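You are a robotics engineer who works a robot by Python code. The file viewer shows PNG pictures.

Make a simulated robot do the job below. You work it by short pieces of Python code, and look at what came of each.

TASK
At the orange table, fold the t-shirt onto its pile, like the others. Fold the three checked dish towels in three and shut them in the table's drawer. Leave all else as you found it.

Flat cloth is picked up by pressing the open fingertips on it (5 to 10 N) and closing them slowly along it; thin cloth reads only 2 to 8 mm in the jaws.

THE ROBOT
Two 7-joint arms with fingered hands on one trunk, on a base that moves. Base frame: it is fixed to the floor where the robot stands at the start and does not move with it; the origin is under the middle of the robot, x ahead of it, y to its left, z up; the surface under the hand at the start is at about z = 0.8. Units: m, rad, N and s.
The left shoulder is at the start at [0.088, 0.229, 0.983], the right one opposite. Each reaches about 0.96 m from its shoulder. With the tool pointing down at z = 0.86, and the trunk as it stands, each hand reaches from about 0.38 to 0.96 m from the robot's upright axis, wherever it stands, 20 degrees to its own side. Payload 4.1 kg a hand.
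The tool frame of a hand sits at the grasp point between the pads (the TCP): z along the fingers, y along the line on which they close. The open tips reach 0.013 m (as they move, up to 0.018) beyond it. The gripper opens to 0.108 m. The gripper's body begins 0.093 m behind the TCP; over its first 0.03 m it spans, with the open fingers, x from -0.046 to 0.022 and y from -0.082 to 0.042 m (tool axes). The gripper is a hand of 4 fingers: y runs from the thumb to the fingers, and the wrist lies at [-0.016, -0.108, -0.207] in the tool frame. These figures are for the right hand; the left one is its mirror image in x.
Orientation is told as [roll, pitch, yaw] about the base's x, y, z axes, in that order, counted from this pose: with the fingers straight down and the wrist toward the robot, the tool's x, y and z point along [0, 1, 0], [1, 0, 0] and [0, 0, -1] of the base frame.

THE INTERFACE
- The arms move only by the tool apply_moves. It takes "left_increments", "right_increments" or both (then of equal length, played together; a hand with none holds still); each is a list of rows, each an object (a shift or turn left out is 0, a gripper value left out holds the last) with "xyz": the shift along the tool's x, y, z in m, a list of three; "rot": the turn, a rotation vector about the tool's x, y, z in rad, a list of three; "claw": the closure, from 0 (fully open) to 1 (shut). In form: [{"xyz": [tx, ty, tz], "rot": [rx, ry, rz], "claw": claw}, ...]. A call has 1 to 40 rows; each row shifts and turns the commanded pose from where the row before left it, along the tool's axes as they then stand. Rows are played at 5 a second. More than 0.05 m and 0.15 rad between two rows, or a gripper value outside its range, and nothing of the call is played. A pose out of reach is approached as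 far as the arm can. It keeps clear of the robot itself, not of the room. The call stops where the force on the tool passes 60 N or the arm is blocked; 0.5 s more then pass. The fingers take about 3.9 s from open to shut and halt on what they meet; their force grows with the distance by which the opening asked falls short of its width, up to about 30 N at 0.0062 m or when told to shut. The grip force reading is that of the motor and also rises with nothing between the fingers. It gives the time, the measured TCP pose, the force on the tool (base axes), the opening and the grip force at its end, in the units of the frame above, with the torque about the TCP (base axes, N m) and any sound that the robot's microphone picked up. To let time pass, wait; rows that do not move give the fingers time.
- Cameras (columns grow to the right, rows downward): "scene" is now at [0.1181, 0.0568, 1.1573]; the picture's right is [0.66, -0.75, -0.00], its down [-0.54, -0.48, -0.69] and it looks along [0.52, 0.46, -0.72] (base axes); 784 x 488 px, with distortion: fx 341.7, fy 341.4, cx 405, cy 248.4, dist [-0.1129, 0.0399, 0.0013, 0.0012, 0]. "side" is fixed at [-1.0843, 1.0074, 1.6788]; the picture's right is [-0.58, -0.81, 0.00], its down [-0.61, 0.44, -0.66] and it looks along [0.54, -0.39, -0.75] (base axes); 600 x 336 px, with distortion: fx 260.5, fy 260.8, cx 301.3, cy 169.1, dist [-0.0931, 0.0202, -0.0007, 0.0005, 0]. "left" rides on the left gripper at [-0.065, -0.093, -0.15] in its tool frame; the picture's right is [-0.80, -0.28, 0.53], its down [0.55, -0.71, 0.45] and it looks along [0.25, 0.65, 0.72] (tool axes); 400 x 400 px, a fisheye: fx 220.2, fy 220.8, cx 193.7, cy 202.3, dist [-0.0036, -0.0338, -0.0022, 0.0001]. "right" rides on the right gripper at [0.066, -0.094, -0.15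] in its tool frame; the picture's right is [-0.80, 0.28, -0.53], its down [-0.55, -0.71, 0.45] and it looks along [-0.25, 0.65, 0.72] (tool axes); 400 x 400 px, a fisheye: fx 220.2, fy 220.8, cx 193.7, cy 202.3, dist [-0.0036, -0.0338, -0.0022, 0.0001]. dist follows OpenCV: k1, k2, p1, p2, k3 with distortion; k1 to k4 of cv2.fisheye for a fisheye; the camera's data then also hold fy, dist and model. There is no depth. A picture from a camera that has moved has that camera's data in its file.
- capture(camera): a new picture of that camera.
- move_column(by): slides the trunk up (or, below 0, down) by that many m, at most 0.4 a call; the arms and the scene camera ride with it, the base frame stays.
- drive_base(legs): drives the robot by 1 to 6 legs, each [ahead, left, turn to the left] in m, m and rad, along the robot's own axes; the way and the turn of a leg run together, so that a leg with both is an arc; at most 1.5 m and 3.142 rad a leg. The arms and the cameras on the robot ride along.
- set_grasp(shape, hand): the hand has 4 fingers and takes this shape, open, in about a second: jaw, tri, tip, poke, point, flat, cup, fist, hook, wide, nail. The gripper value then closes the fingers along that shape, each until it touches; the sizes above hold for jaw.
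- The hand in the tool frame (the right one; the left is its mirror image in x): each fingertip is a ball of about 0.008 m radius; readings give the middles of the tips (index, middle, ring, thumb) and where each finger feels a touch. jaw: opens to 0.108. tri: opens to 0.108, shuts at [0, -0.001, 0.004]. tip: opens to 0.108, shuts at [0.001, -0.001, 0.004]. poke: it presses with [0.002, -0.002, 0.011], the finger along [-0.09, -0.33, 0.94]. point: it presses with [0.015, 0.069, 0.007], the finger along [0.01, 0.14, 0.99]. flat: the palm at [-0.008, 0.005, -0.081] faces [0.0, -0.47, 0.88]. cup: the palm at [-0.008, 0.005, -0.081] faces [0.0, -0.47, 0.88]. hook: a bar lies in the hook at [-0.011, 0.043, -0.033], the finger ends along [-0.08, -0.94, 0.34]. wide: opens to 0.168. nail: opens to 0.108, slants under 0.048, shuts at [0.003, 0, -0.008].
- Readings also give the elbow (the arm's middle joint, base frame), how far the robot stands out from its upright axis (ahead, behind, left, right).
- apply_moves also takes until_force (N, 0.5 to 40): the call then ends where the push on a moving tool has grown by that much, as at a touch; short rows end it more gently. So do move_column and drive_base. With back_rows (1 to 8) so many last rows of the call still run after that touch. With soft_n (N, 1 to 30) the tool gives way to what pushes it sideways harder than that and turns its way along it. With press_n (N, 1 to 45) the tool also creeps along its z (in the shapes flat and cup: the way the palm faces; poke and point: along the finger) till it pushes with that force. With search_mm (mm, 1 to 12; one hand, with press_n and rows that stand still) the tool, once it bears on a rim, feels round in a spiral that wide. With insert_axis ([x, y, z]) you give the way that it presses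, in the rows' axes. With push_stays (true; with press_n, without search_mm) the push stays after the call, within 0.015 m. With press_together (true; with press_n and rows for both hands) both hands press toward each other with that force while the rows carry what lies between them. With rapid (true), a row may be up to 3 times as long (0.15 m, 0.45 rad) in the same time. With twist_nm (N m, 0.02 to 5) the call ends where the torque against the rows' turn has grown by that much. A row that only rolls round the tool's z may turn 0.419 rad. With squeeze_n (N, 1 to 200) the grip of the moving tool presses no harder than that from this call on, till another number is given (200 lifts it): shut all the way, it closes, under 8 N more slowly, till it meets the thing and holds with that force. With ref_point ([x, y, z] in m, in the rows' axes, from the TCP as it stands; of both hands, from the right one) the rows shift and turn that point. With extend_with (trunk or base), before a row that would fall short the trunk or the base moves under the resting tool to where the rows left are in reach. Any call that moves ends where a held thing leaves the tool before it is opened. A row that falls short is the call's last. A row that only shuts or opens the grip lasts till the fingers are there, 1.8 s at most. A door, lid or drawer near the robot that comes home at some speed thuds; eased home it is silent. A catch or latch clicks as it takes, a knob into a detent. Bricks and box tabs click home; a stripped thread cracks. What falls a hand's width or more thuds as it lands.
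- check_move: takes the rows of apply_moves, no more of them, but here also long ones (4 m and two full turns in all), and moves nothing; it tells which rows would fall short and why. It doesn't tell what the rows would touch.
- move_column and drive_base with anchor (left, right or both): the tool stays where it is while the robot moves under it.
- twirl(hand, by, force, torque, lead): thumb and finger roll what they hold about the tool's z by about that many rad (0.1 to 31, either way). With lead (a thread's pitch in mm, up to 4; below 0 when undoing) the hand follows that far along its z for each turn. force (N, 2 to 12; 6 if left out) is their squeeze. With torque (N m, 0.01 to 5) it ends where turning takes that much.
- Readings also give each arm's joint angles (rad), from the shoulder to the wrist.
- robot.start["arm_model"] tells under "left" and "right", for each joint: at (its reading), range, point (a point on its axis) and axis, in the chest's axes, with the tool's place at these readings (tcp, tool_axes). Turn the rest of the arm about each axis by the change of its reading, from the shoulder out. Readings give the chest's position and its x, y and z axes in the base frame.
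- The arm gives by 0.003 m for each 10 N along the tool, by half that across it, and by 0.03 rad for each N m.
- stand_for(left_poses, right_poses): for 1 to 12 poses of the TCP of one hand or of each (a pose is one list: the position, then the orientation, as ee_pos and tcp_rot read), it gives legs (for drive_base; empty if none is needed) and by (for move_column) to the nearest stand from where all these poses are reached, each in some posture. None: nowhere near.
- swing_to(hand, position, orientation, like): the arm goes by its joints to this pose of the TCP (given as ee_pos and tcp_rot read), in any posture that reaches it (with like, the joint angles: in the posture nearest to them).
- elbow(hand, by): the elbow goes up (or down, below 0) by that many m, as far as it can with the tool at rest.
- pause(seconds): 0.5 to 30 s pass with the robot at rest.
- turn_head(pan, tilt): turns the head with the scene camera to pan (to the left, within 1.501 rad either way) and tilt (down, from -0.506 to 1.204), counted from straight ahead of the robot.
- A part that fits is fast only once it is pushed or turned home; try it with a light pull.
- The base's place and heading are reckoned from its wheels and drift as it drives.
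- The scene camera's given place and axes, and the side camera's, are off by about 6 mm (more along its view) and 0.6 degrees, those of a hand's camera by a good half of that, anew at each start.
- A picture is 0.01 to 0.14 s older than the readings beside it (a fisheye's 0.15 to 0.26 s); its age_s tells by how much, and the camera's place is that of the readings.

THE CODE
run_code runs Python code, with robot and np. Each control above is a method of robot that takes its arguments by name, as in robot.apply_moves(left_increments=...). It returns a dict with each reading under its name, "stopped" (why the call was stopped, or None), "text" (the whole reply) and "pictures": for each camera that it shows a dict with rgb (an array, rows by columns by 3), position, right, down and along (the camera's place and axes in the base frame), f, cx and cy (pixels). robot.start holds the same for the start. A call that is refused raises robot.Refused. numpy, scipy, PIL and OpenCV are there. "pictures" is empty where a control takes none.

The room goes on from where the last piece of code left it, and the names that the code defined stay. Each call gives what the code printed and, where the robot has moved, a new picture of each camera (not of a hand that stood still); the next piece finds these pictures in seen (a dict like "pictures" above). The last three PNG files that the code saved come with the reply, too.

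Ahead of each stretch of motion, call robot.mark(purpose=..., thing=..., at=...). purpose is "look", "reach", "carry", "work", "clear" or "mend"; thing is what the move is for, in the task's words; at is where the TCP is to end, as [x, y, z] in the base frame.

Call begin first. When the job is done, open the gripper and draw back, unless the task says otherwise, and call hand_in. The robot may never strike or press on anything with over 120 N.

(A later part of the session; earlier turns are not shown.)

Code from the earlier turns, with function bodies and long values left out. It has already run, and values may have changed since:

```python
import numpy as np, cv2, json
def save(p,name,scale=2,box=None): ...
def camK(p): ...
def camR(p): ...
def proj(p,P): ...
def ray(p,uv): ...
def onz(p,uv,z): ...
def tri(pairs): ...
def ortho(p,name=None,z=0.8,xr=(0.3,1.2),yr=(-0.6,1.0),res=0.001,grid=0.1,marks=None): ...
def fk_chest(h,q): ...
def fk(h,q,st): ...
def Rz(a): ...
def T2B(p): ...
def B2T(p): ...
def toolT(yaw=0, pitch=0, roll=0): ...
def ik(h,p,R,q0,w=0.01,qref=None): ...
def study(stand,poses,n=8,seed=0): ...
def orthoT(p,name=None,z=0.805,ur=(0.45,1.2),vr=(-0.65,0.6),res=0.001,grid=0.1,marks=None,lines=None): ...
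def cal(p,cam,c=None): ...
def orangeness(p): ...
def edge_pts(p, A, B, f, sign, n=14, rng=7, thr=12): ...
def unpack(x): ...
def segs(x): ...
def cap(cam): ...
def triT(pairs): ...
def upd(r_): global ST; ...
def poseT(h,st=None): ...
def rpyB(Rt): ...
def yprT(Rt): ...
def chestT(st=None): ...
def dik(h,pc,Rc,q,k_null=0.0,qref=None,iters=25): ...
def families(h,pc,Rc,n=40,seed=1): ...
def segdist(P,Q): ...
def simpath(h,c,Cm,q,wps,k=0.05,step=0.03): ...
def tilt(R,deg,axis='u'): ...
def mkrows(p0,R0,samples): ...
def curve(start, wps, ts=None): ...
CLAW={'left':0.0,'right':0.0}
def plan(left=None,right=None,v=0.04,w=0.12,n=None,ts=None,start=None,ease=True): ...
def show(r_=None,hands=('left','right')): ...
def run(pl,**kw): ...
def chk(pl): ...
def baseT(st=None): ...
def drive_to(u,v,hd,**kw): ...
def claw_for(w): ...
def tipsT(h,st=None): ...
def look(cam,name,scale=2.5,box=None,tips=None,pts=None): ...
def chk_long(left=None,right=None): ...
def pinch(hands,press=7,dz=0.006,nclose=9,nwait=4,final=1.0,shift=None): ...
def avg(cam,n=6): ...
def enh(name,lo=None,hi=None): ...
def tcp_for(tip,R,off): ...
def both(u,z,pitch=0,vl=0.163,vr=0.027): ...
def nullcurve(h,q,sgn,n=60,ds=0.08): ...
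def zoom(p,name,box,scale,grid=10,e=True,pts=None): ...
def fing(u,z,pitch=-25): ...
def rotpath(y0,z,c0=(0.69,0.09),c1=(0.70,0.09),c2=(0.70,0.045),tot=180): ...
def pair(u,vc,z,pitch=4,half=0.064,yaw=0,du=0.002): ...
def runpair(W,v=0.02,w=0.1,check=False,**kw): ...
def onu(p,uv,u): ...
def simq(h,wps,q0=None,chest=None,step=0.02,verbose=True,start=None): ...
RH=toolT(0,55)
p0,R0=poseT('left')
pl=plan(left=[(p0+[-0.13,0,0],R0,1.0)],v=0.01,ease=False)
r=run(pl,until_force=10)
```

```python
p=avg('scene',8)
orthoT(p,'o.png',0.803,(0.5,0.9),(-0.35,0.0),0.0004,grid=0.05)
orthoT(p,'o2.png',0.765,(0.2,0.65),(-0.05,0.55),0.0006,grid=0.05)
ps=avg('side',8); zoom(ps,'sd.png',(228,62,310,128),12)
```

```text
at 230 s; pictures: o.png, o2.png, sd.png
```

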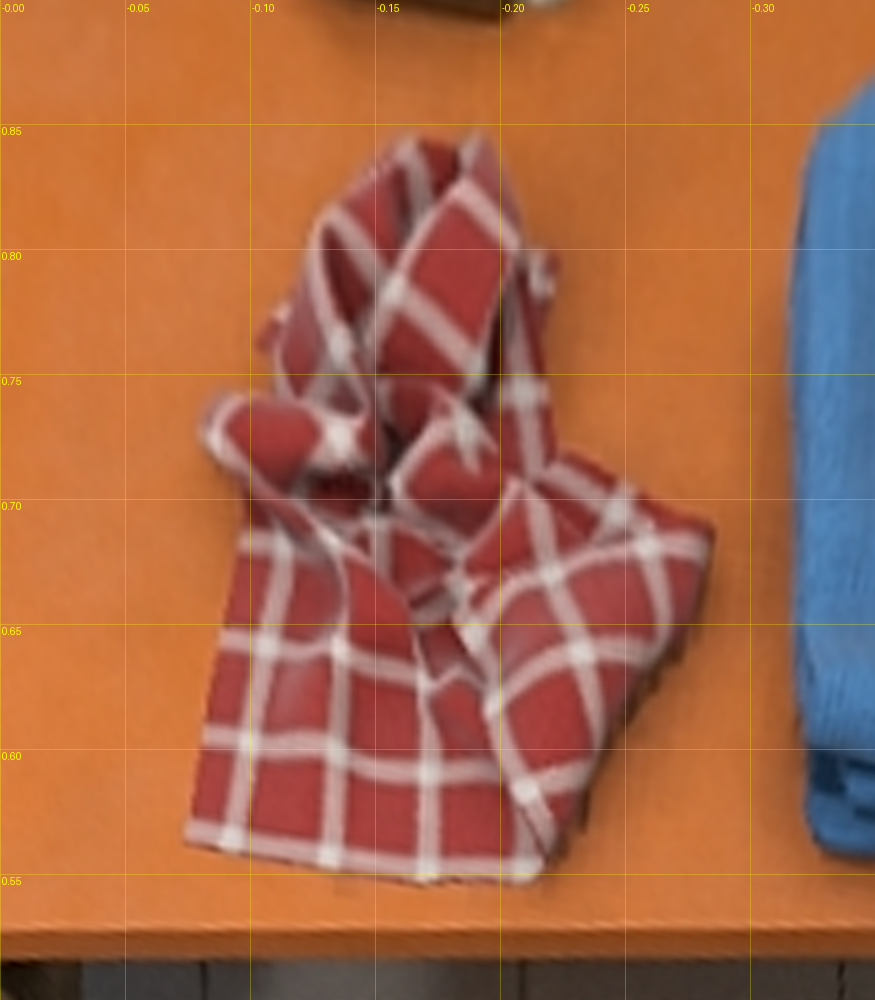

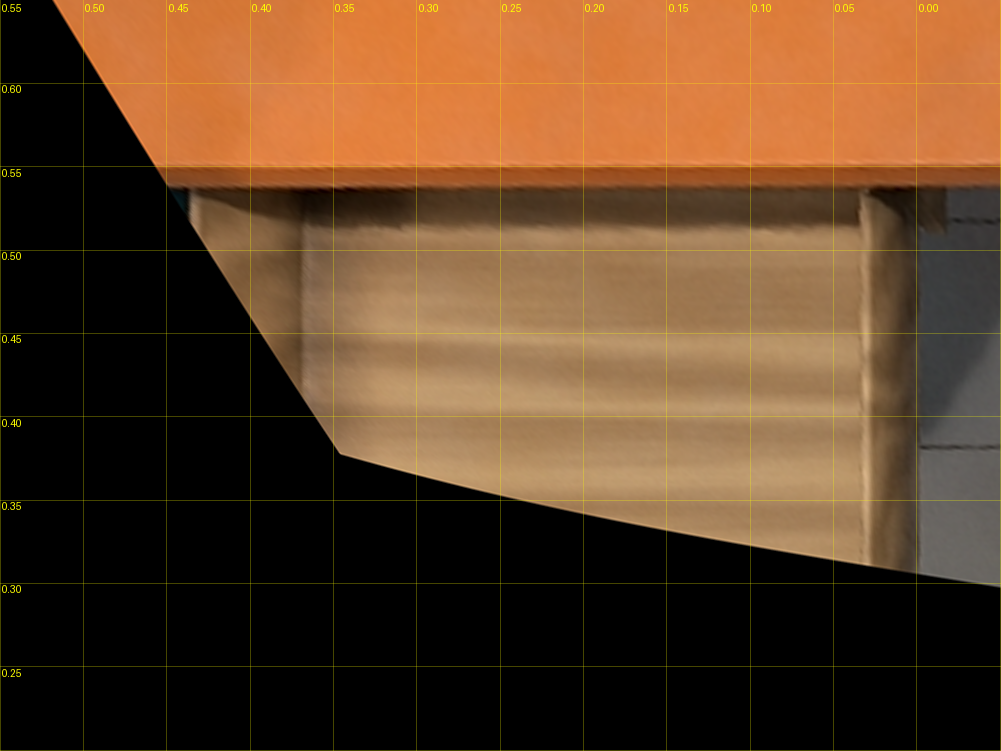

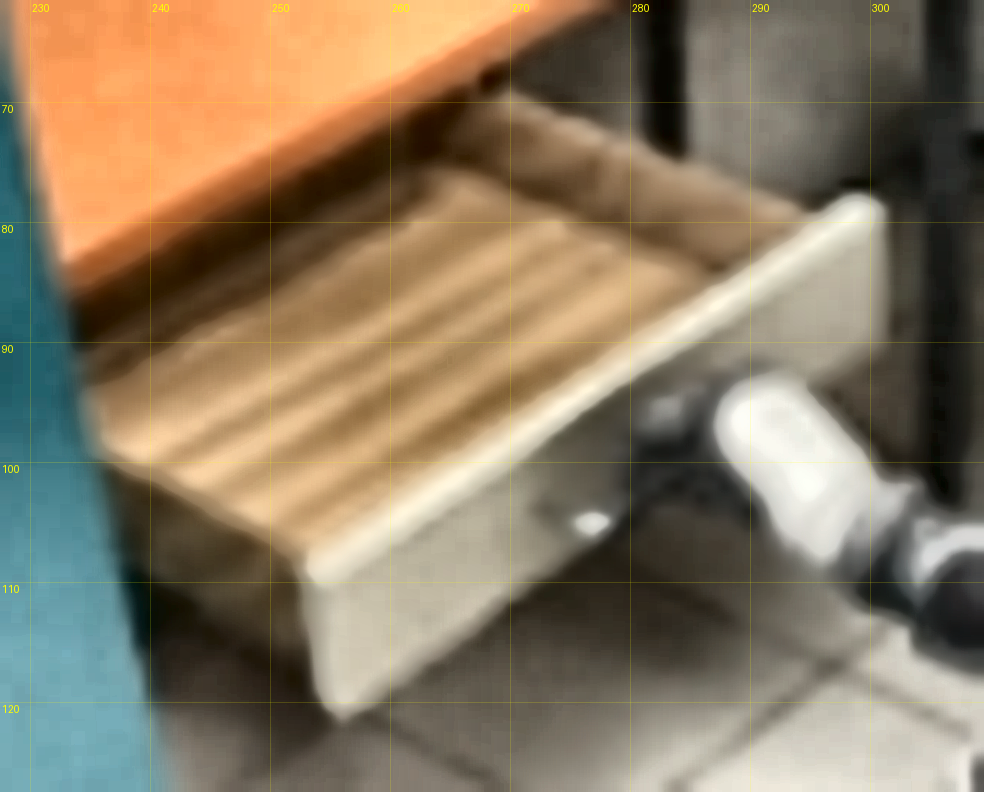

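```python
def fromF(F,R,w): return np.array(F,float)-R@np.array([0,w/2+0.0075,0.004])
def fromTh(Tt,R,w): return np.array(Tt,float)-R@np.array([0,-(w/2+0.0085),0.0027])
p0,R0=poseT('left'); R45=toolT(0,45)
robot.mark(purpose='clear',thing="table's drawer",at=list(T2B(p0-0.04*R0[:,2])))
r=run({'left_increments':[{'claw':claw_for(0.036)}]+[{'xyz':[0,0,-0.012]},{'xyz':[0,0,-0.016]},{'xyz':[0,0,-0.016]}]})
P1=fromF([0.59,-0.10,0.83],R45,0.105)
robot.mark(purpose='reach',thing='red checked dish towel',at=list(T2B(P1)))
pl=plan(left=[([0.185,0.19,0.81],toolT(0,52),claw_for(0.045)),([0.25,0.06,0.87],toolT(0,48),claw_for(0.07)),([0.42,-0.08,0.84],R45,claw_for(0.1)),(P1,R45,claw_for(0.105))],v=0.04)
chk(pl)
r=run(pl); show(r,('left',)); print(np.round(tipsT('left'),4))
look('left','l.png',2.5)
```

```text
21 rows: left hand would fall short: row 7, 8, 9, 10, 11 (row 7: the arm would meet the robot's body; short by 0.009 m and 0.0 rad; another posture of the arm reaches the last pose; with extend_with the robot looks for a place from which the rows are in reach)
t 235.9 stopped: None
  left [0.2143 0.1183 0.8547] [ 0.1 49.5 -0. ] w 0.0582 gf 0.0 F [-3.4, 2.9, -0.7] elb [-0.23 -0.09  1.  ] q [-1.16 -0.08  0.31  2.18 -0.77  0.75  1.04]
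    left hand out of reach, approached as far as the arm can : row 7 (row 7: the arm would meet the robot's body; short by 0.009 m and 0.0 rad)
    left joints allow a turn about the tool's z of : [2.618, 0.0]
[[0.2423 0.1093 0.8814]
 [0.2418 0.1283 0.8803]
 [0.2396 0.1455 0.8839]
 [0.1913 0.1213 0.824 ]]
at 236 s; pictures: scene, left, side, l.png
```

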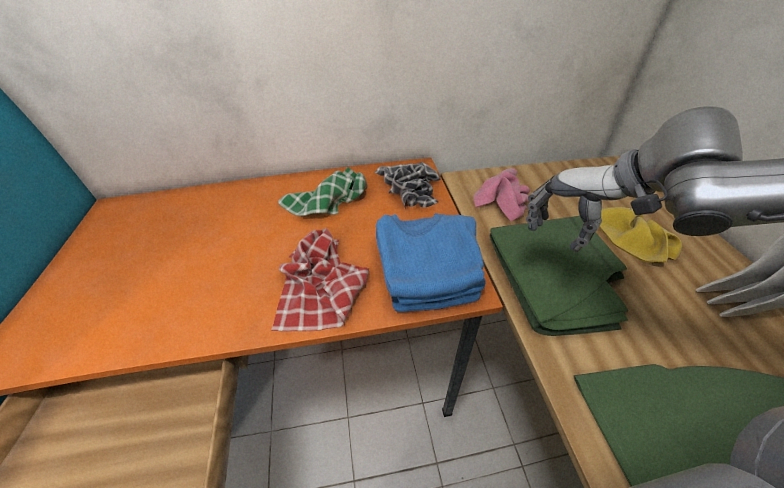

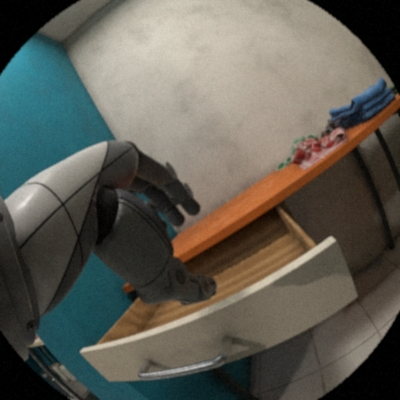

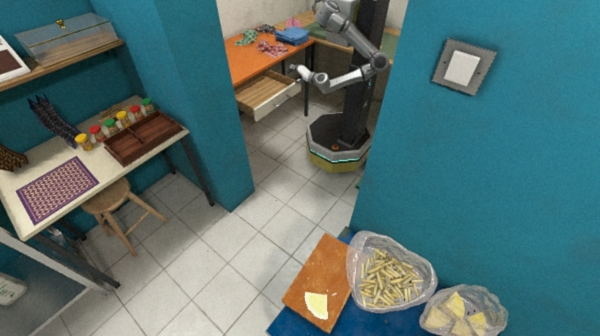

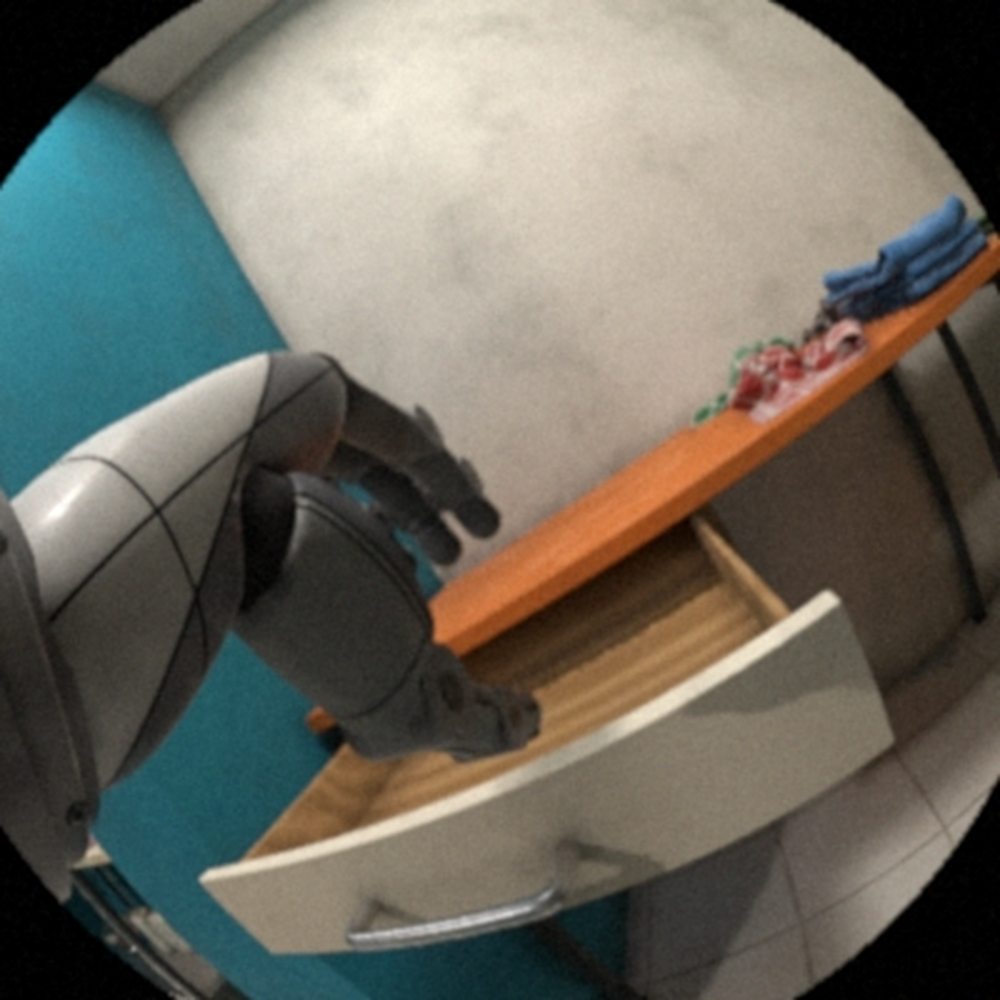

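```python
def okay(pl):
    t=robot.check_move(**{k:v_[:40] for k,v_ in pl.items()})['text']
    good='every row is in reach' in t
    if not good: print('CHECK:',' | '.join(l for l in t.split('\n') if 'fingertips at the last' not in l))
    return good
def go(pl,**kw):
    if not okay(pl): raise RuntimeError('not in reach')
    return run(pl,**kw)
CLAW['left']=claw_for(0.058)
pl=plan(left=[([0.36,0.05,0.87],toolT(0,47),claw_for(0.075)),([0.47,-0.07,0.835],R45,claw_for(0.1)),(P1,R45,claw_for(0.105))],v=0.04)
r=go(pl); show(r,('left',)); print(np.round(tipsT('left'),4))
look('left','l.png',2.5)
```

```text
t 240.0 stopped: None
  left [ 0.5446 -0.1005  0.7904] [-0.5 45.   0.5] w 0.1076 gf 0.0 F [-2.2, 1.3, 0.2] elb [0.02 0.06 0.82] q [-0.26  0.24 -0.56  1.93 -1.2  -0.53  1.3 ]
    left joints allow a turn about the tool's z of : [5.411, -0.524]
[[ 0.5894 -0.11    0.8298]
 [ 0.5901 -0.09    0.8296]
 [ 0.5871 -0.0743  0.8325]
 [ 0.5037 -0.0926  0.7463]]
at 240 s; pictures: scene, left, side, l.png
```

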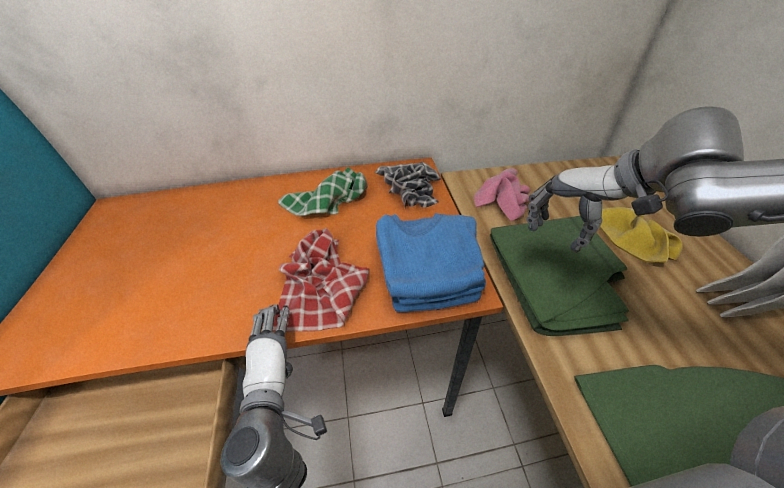

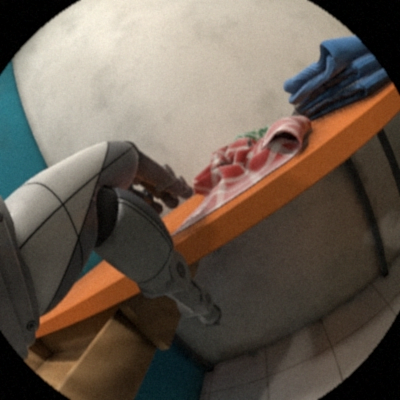

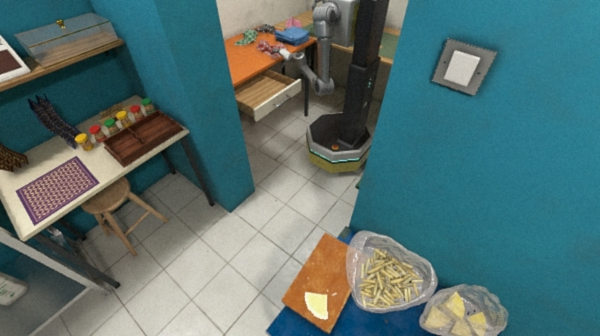

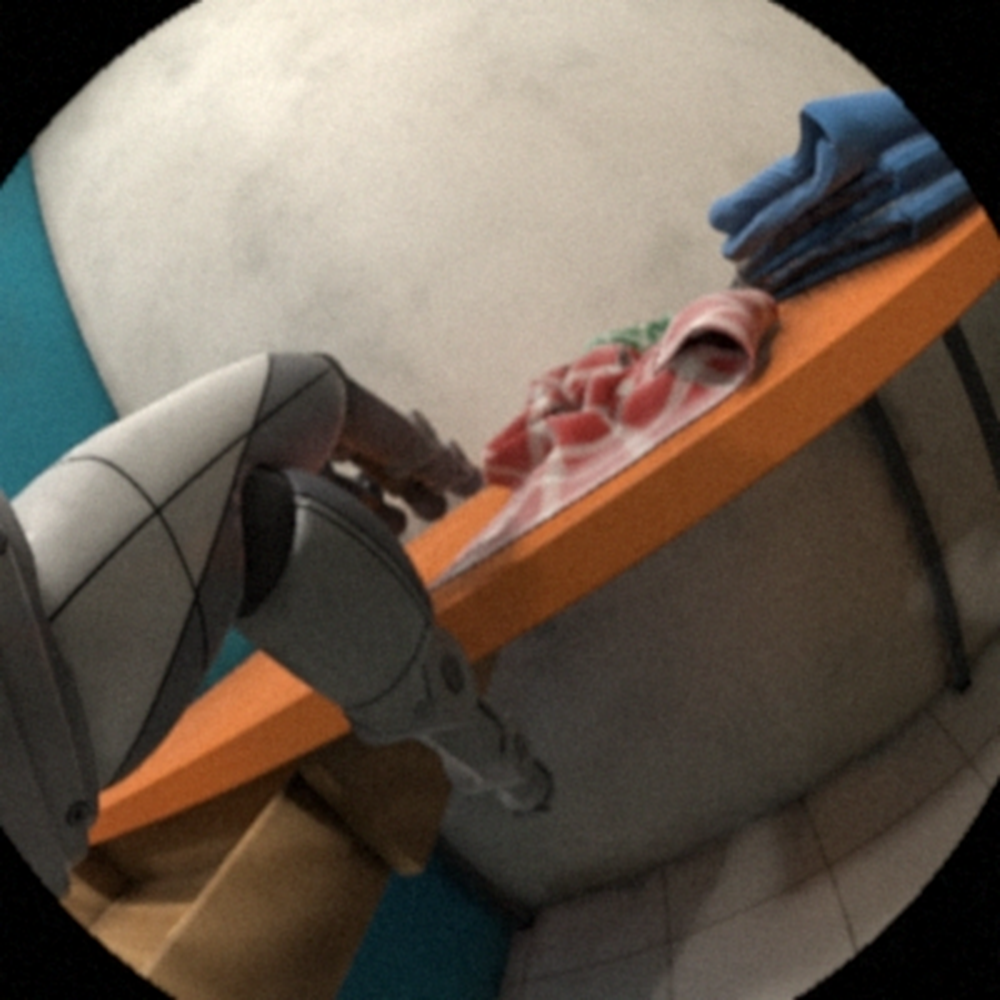

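```python
robot.mark(purpose='reach',thing='red checked dish towel',at=list(T2B(fromF([0.533,-0.10,0.8095],R45,0.108))))
p0,R0=poseT('left')
pl=plan(left=[(p0+[0,0,-0.0203],R0,CLAW['left'])],v=0.008)
r=go(pl); show(r,('left',)); print(np.round(tipsT('left'),4))
p1,_=poseT('left')
pl=plan(left=[(p1+[-0.057,0,0],R0,CLAW['left'])],v=0.009)
r=go(pl); show(r,('left',)); print(np.round(tipsT('left'),4))
look('left','l.png',2.5); look('scene','s.png',6,box=(230,220,400,400))
```

```text
t 241.3 stopped: None
  left [ 0.5449 -0.1001  0.7706] [-0.6 45.1  0.5] w 0.108 gf 0.2 F [-2.5, 2.1, 1.6] elb [0.02 0.05 0.82] q [-0.28  0.22 -0.52  1.87 -1.31 -0.48  1.41]
    left joints allow a turn about the tool's z of : [5.411, -0.698]
[[ 0.5896 -0.1096  0.8101]
 [ 0.5904 -0.0906  0.8113]
 [ 0.5875 -0.074   0.8128]
 [ 0.5041 -0.0921  0.7265]]
t 243.6 stopped: None
  left [ 0.4879 -0.1001  0.7705] [-0.5 45.1  0.5] w 0.1036 gf 0.1 F [-3.2, 1.6, 1.7] elb [-0.04  0.06  0.84] q [-0.42  0.25 -0.54  1.94 -1.46 -0.45  1.52]
    left joints allow a turn about the tool's z of : [5.236, -0.698]
[[ 0.5327 -0.1096  0.81  ]
 [ 0.5328 -0.0898  0.8104]
 [ 0.5304 -0.0739  0.8127]
 [ 0.4471 -0.0922  0.7264]]
at 244 s; pictures: scene, left, side, l.png, s.png
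```

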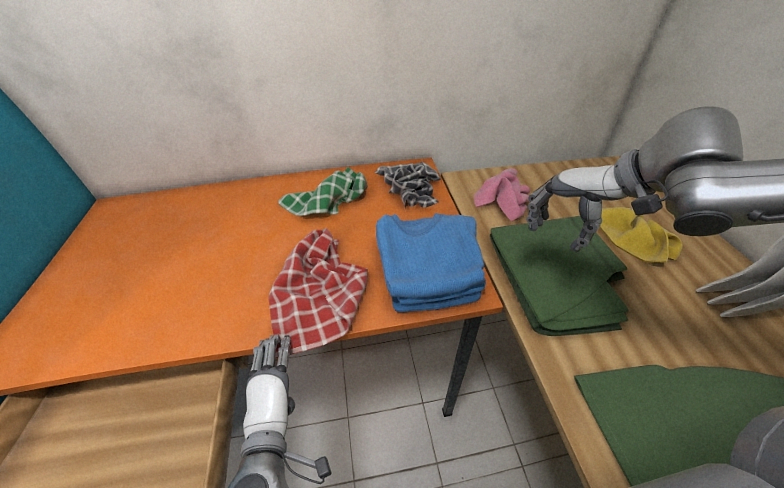

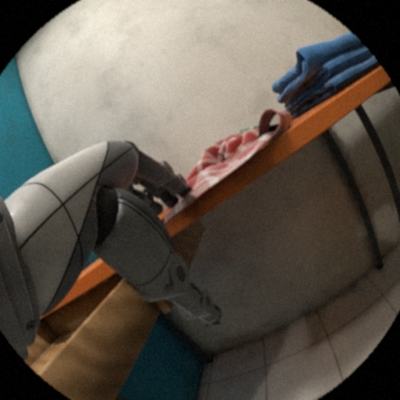

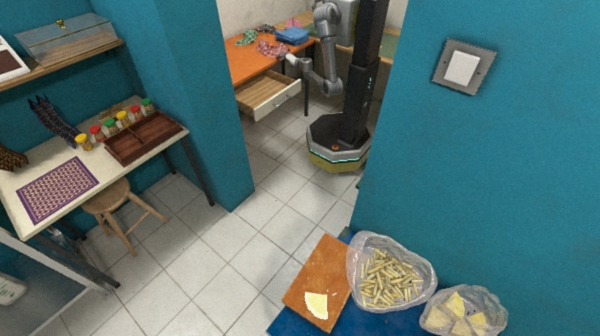

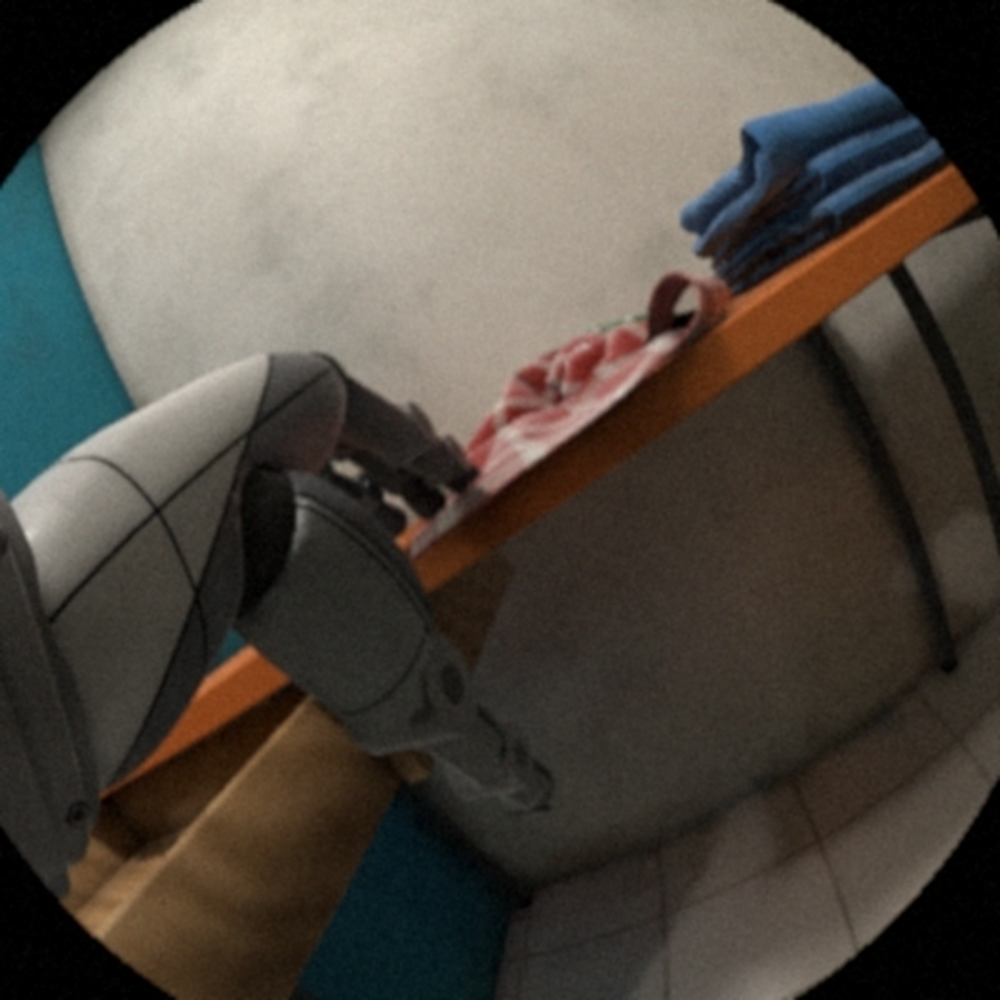

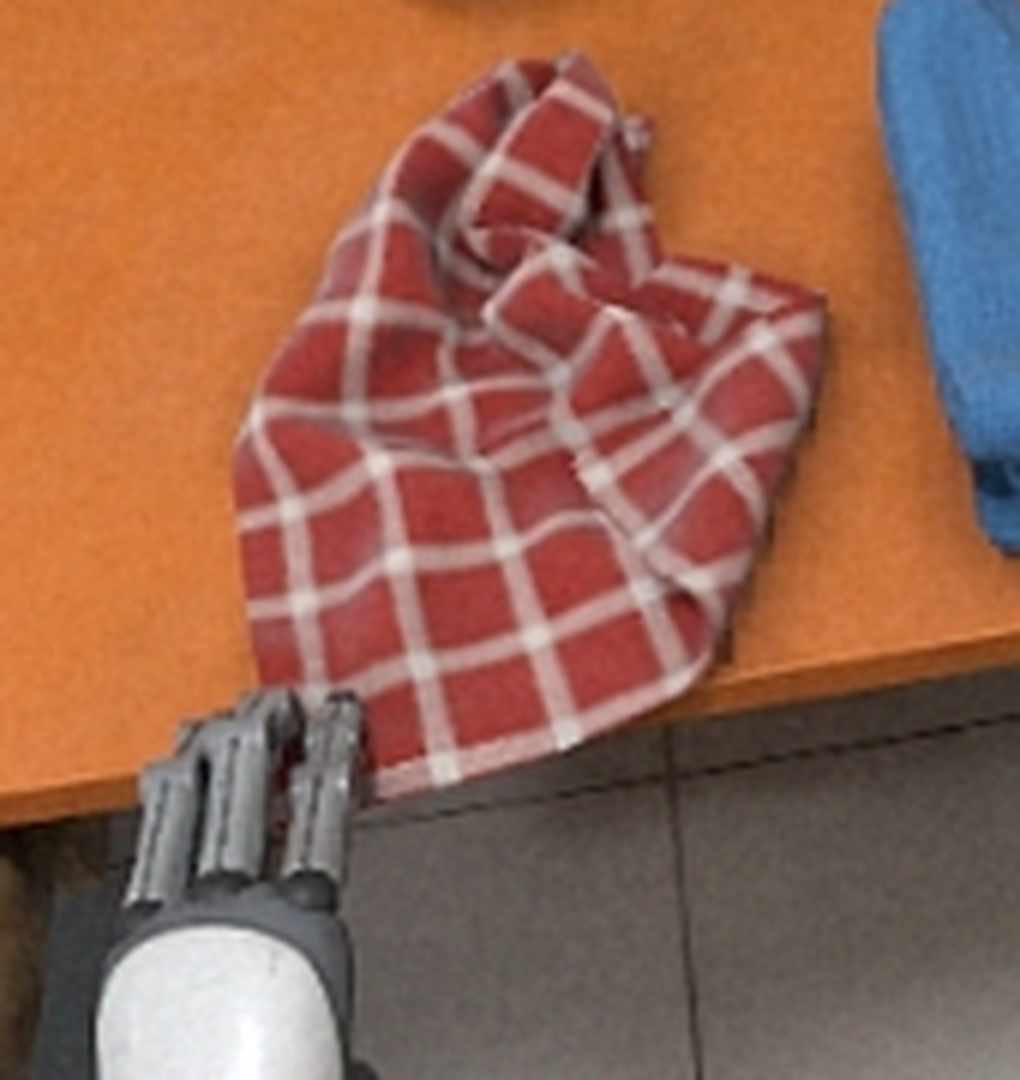

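```python
def close_on_F(h,w0,dF=(0,0,0),step=0.0055):
    p0,R0=poseT(h); n=int(np.ceil(w0/step)); rows=[]
    d=R0.T@np.array(dF,float)
    for i in range(1,n+1):
        w=w0*(1-i/n); rows.append({'xyz':[float(d[0]/n),float(w0/2/n+d[1]/n),float(d[2]/n)],'claw':float(claw_for(w)) if i<n else 1.0})
    return rows+[{'xyz':[0,0,0]}]*2
r=go({'left_increments':close_on_F('left',0.106,(-0.005,0,0.002))}); show(r,('left',)); print(np.round(tipsT('left'),4))
p0,R0=poseT('left')
robot.mark(purpose='work',thing='red checked dish towel',at=list(T2B([0.62,-0.02,1.3])))
r=go(plan(left=[(p0+[0.0,0,0.05],toolT(0,40),1.0)],v=0.02)); show(r,('left',))
look('left','l.png',2.5)
```

```text
t 248.5 stopped: None
  left [ 0.5207 -0.0998  0.8083] [-0.5 45.   0.5] w 0.0096 gf 29.9 F [-4.2, 1.4, -0.9] elb [0.   0.06 0.83] q [-0.32  0.25 -0.58  2.03 -1.17 -0.56  1.23]
    left_mean force : [-4.22, 1.44, -0.98]
    right_mean force : [0.88, 0.39, -0.81]
    left joints allow a turn about the tool's z of : [5.236, -0.524]
[[ 0.5328 -0.1013  0.8146]
 [ 0.5305 -0.0888  0.8136]
 [ 0.5265 -0.0719  0.8145]
 [ 0.5189 -0.1032  0.8086]]
t 249.8 stopped: None
  left [ 0.5205 -0.1005  0.8581] [ 0.1 39.9 -0. ] w 0.0094 gf 30.1 F [-3.6, 2.1, -0.6] elb [0.04 0.08 0.83] q [-0.22  0.3  -0.68  2.24 -0.84 -0.87  0.92]
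    left joints allow a turn about the tool's z of : [5.411, -0.524]
at 250 s; pictures: scene, left, side, l.png
```

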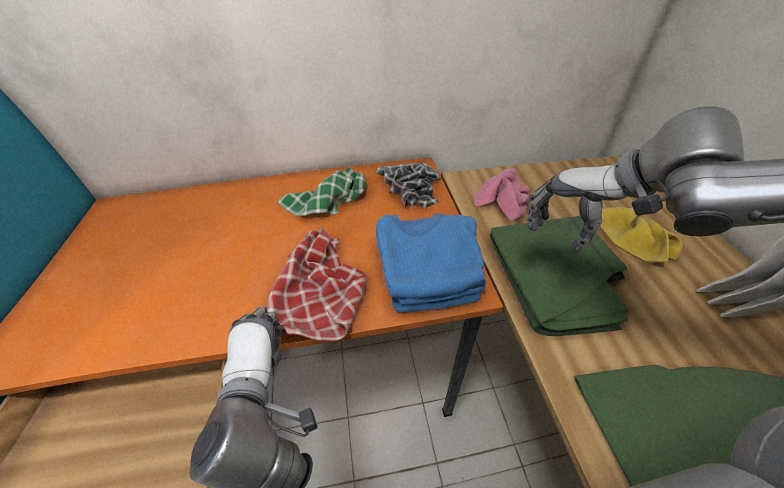

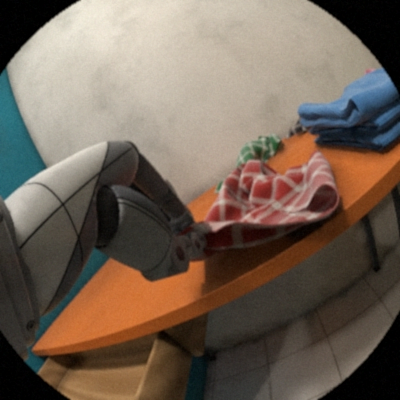

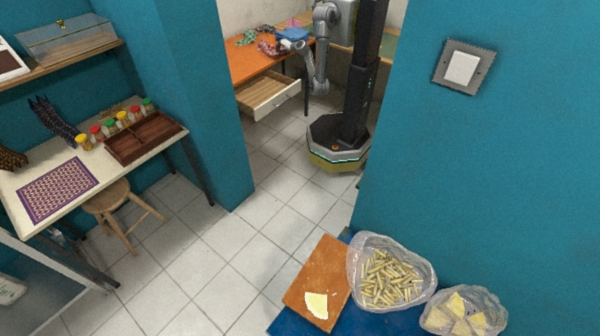

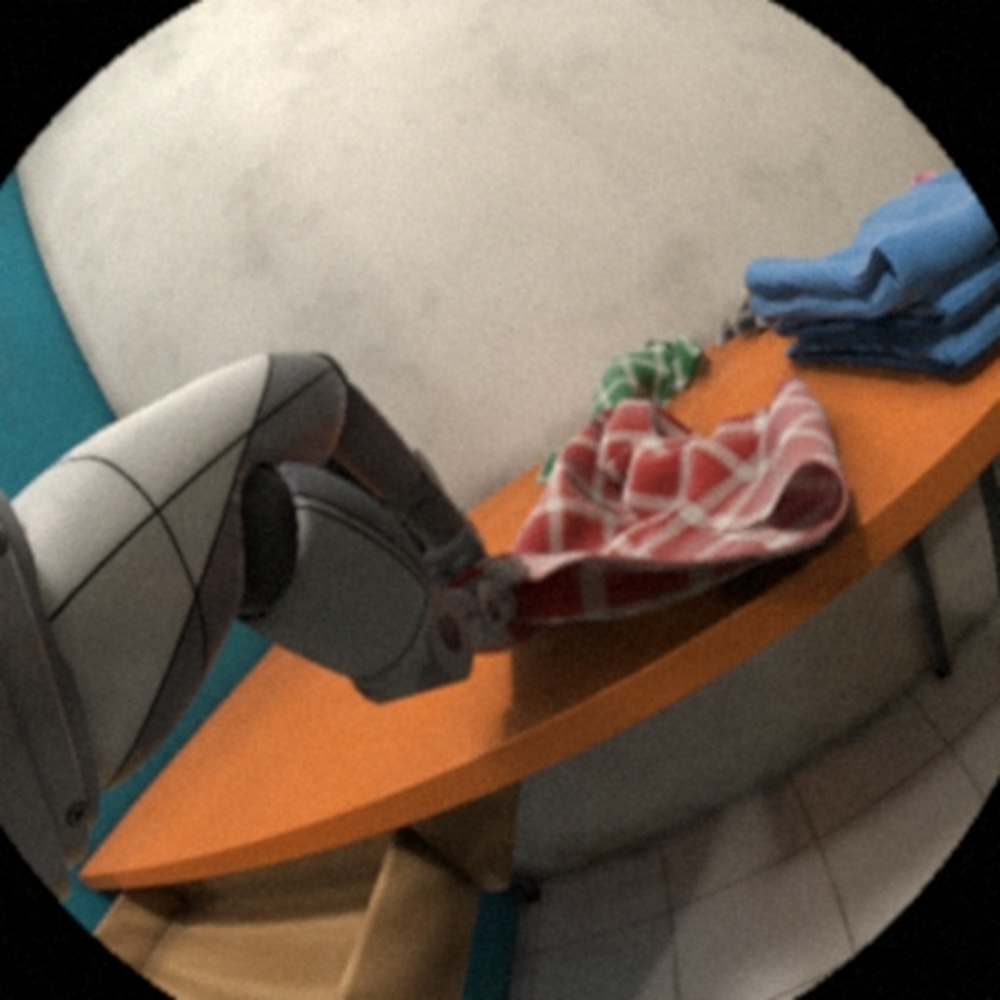

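```python
robot.mark(purpose='work',thing='red checked dish towel',at=list(T2B([0.70,-0.03,1.33])))
W=[([0.58,-0.09,0.98],toolT(-8,36),1.0),([0.66,-0.06,1.17],toolT(-20,36),1.0),([0.70,-0.03,1.33],toolT(-30,40),1.0)]
simq('left',W)
r=go(plan(left=W,v=0.04)); show(r,('left',))
r=upd(robot.turn_head(pan=0.15,tilt=0.6))
look('scene','s.png',2); look('right','r.png',2.5); look('left','l.png',2.5)
```

```text
left [ 0.58 -0.09  0.98] err 0.000 q [ 0.19  0.44 -0.58  2.47 -0.26 -1.32  0.67] elb [0.21 0.13 0.85] max elb v(u>.25) -9.00
left [ 0.66 -0.06  1.17] err 0.002 q [ 0.71  0.39 -0.05  2.38  0.46 -1.66  0.35] elb [0.39 0.1  0.95] max elb v(u>.25) 0.10
left [ 0.7  -0.03  1.33] err 0.000 q [ 1.05  0.57  0.14  2.08  0.87 -1.64  0.27] elb [0.46 0.13 1.09] max elb v(u>.25) 0.13
t 253.7 stopped: None
  left [ 0.699  -0.0266  1.33  ] [-29.6  40.3  -0.2] w 0.0092 gf 30.4 F [-2.4, 0.3, -0.5] elb [0.42 0.21 1.11] q [ 1.    0.81 -0.02  2.1   0.98 -1.41  0.43]
    left joints allow a turn about the tool's z of : [3.491, -2.269]
at 256 s; pictures: scene, left, side, s.png, r.png, l.png
```

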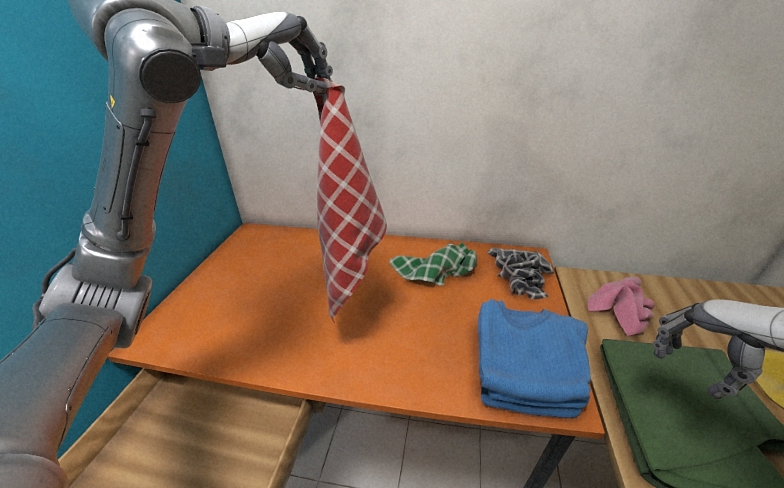

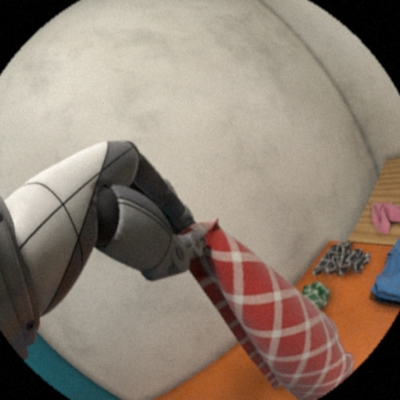

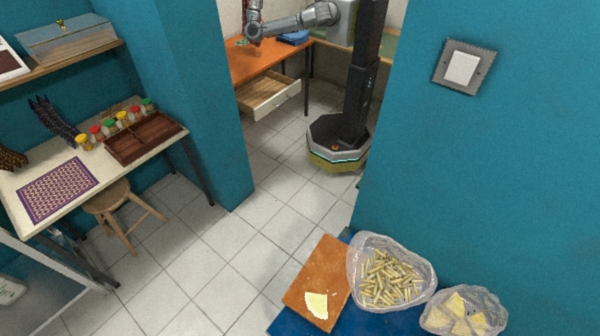

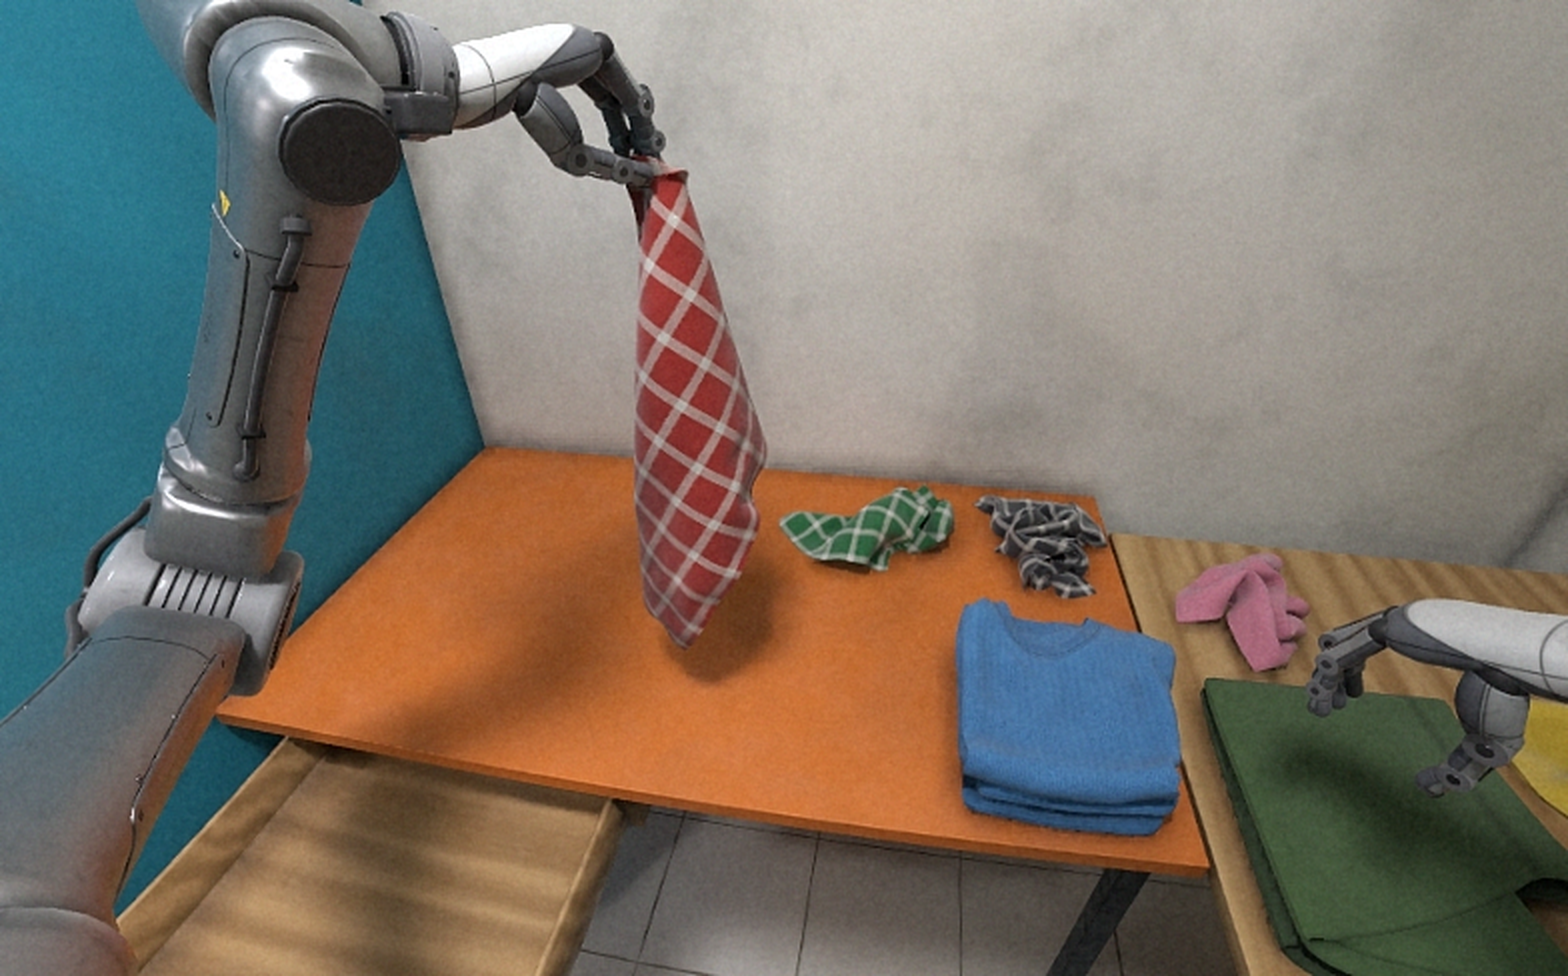

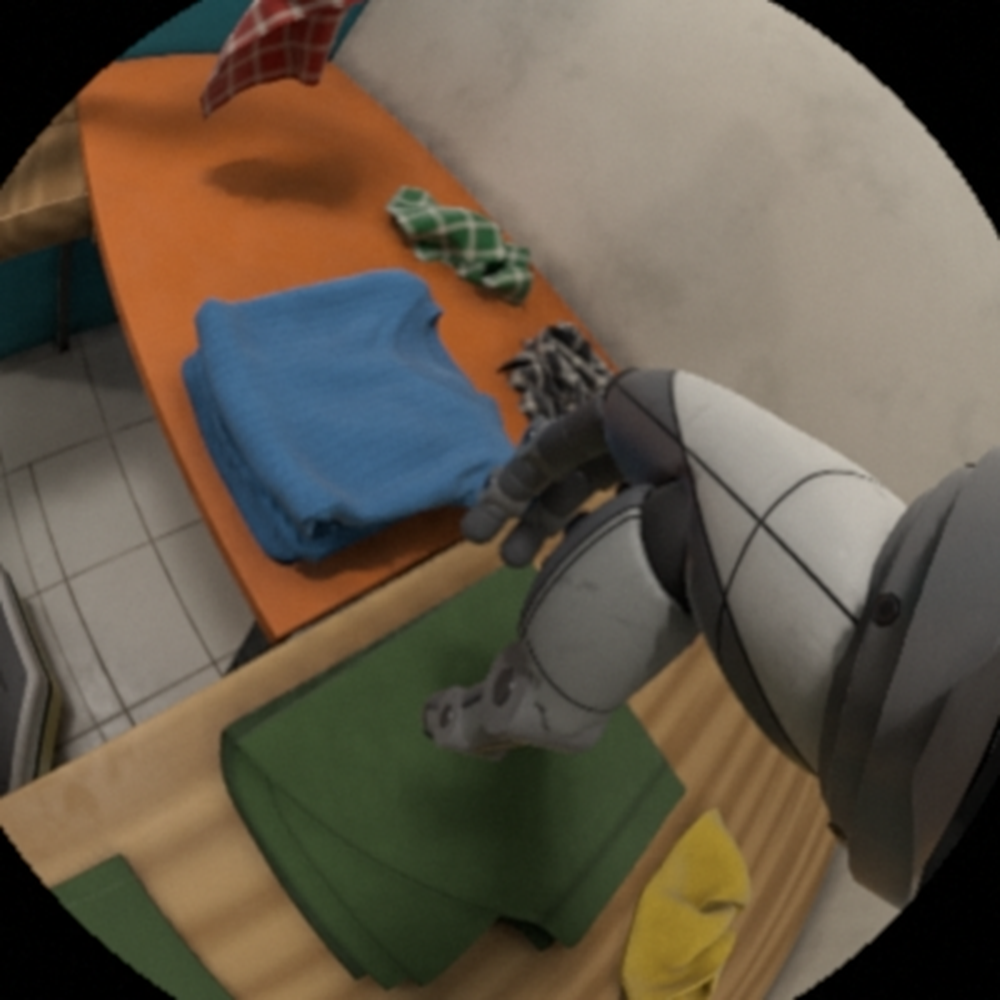

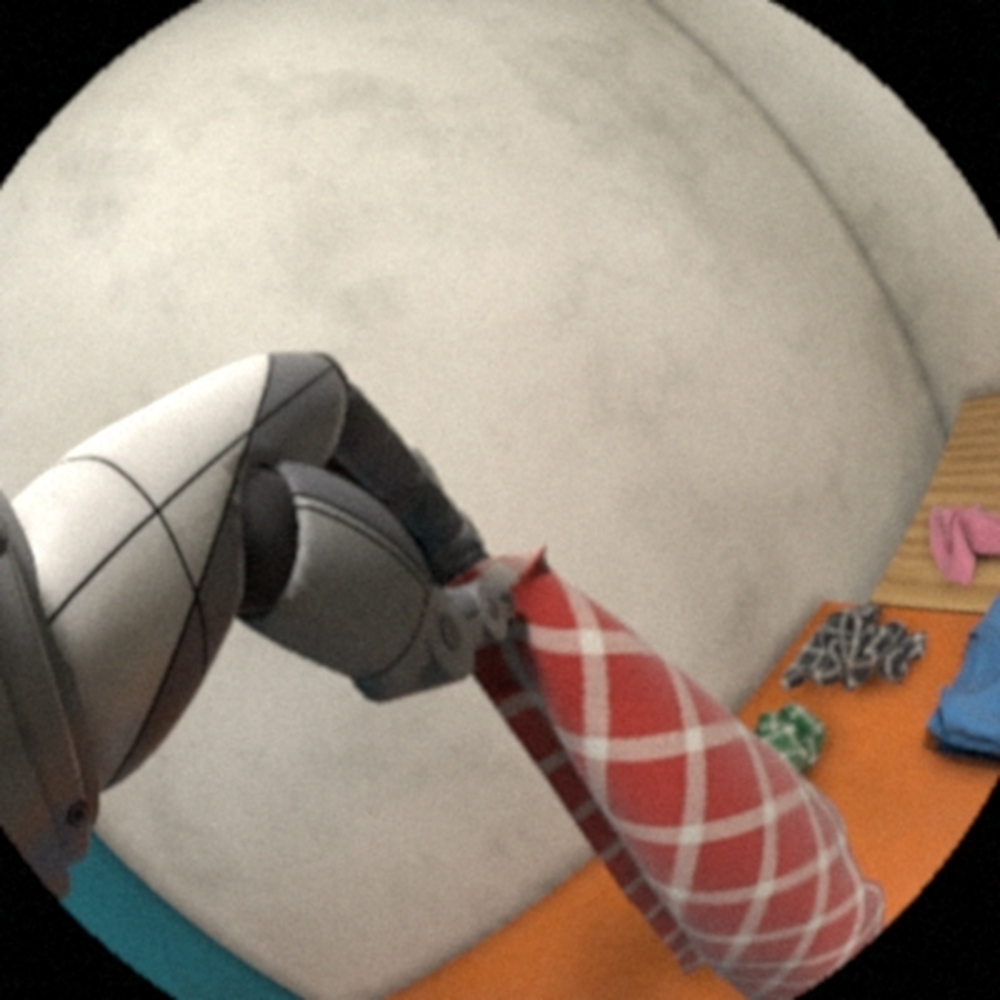

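```python
p=avg('scene',6); pr_=avg('right',6); pl_=avg('left',6); ps=avg('side',6)
zoom(p,'s.png',(290,70,410,335),4)
zoom(pr_,'r.png',(70,0,160,60),10)
zoom(pl_,'l.png',(170,205,370,400),5)
print('low',triT([(p,(342.5,322.5)),(pr_,(82,46))]))
print('2nd',triT([(p,(383,229)),(pr_,(127,33))]),triT([(p,(378,265)),(pr_,(127,33))]))
```

```text
low (array([ 0.6452, -0.033 ,  0.8935]), array([0.0016, 0.0016]))
2nd (array([ 0.7582, -0.0931,  1.0038]), array([0.0425, 0.0425])) (array([ 0.7407, -0.0886,  0.9696]), array([0.0042, 0.0042]))
at 260 s; pictures: s.png, r.png, l.png
```

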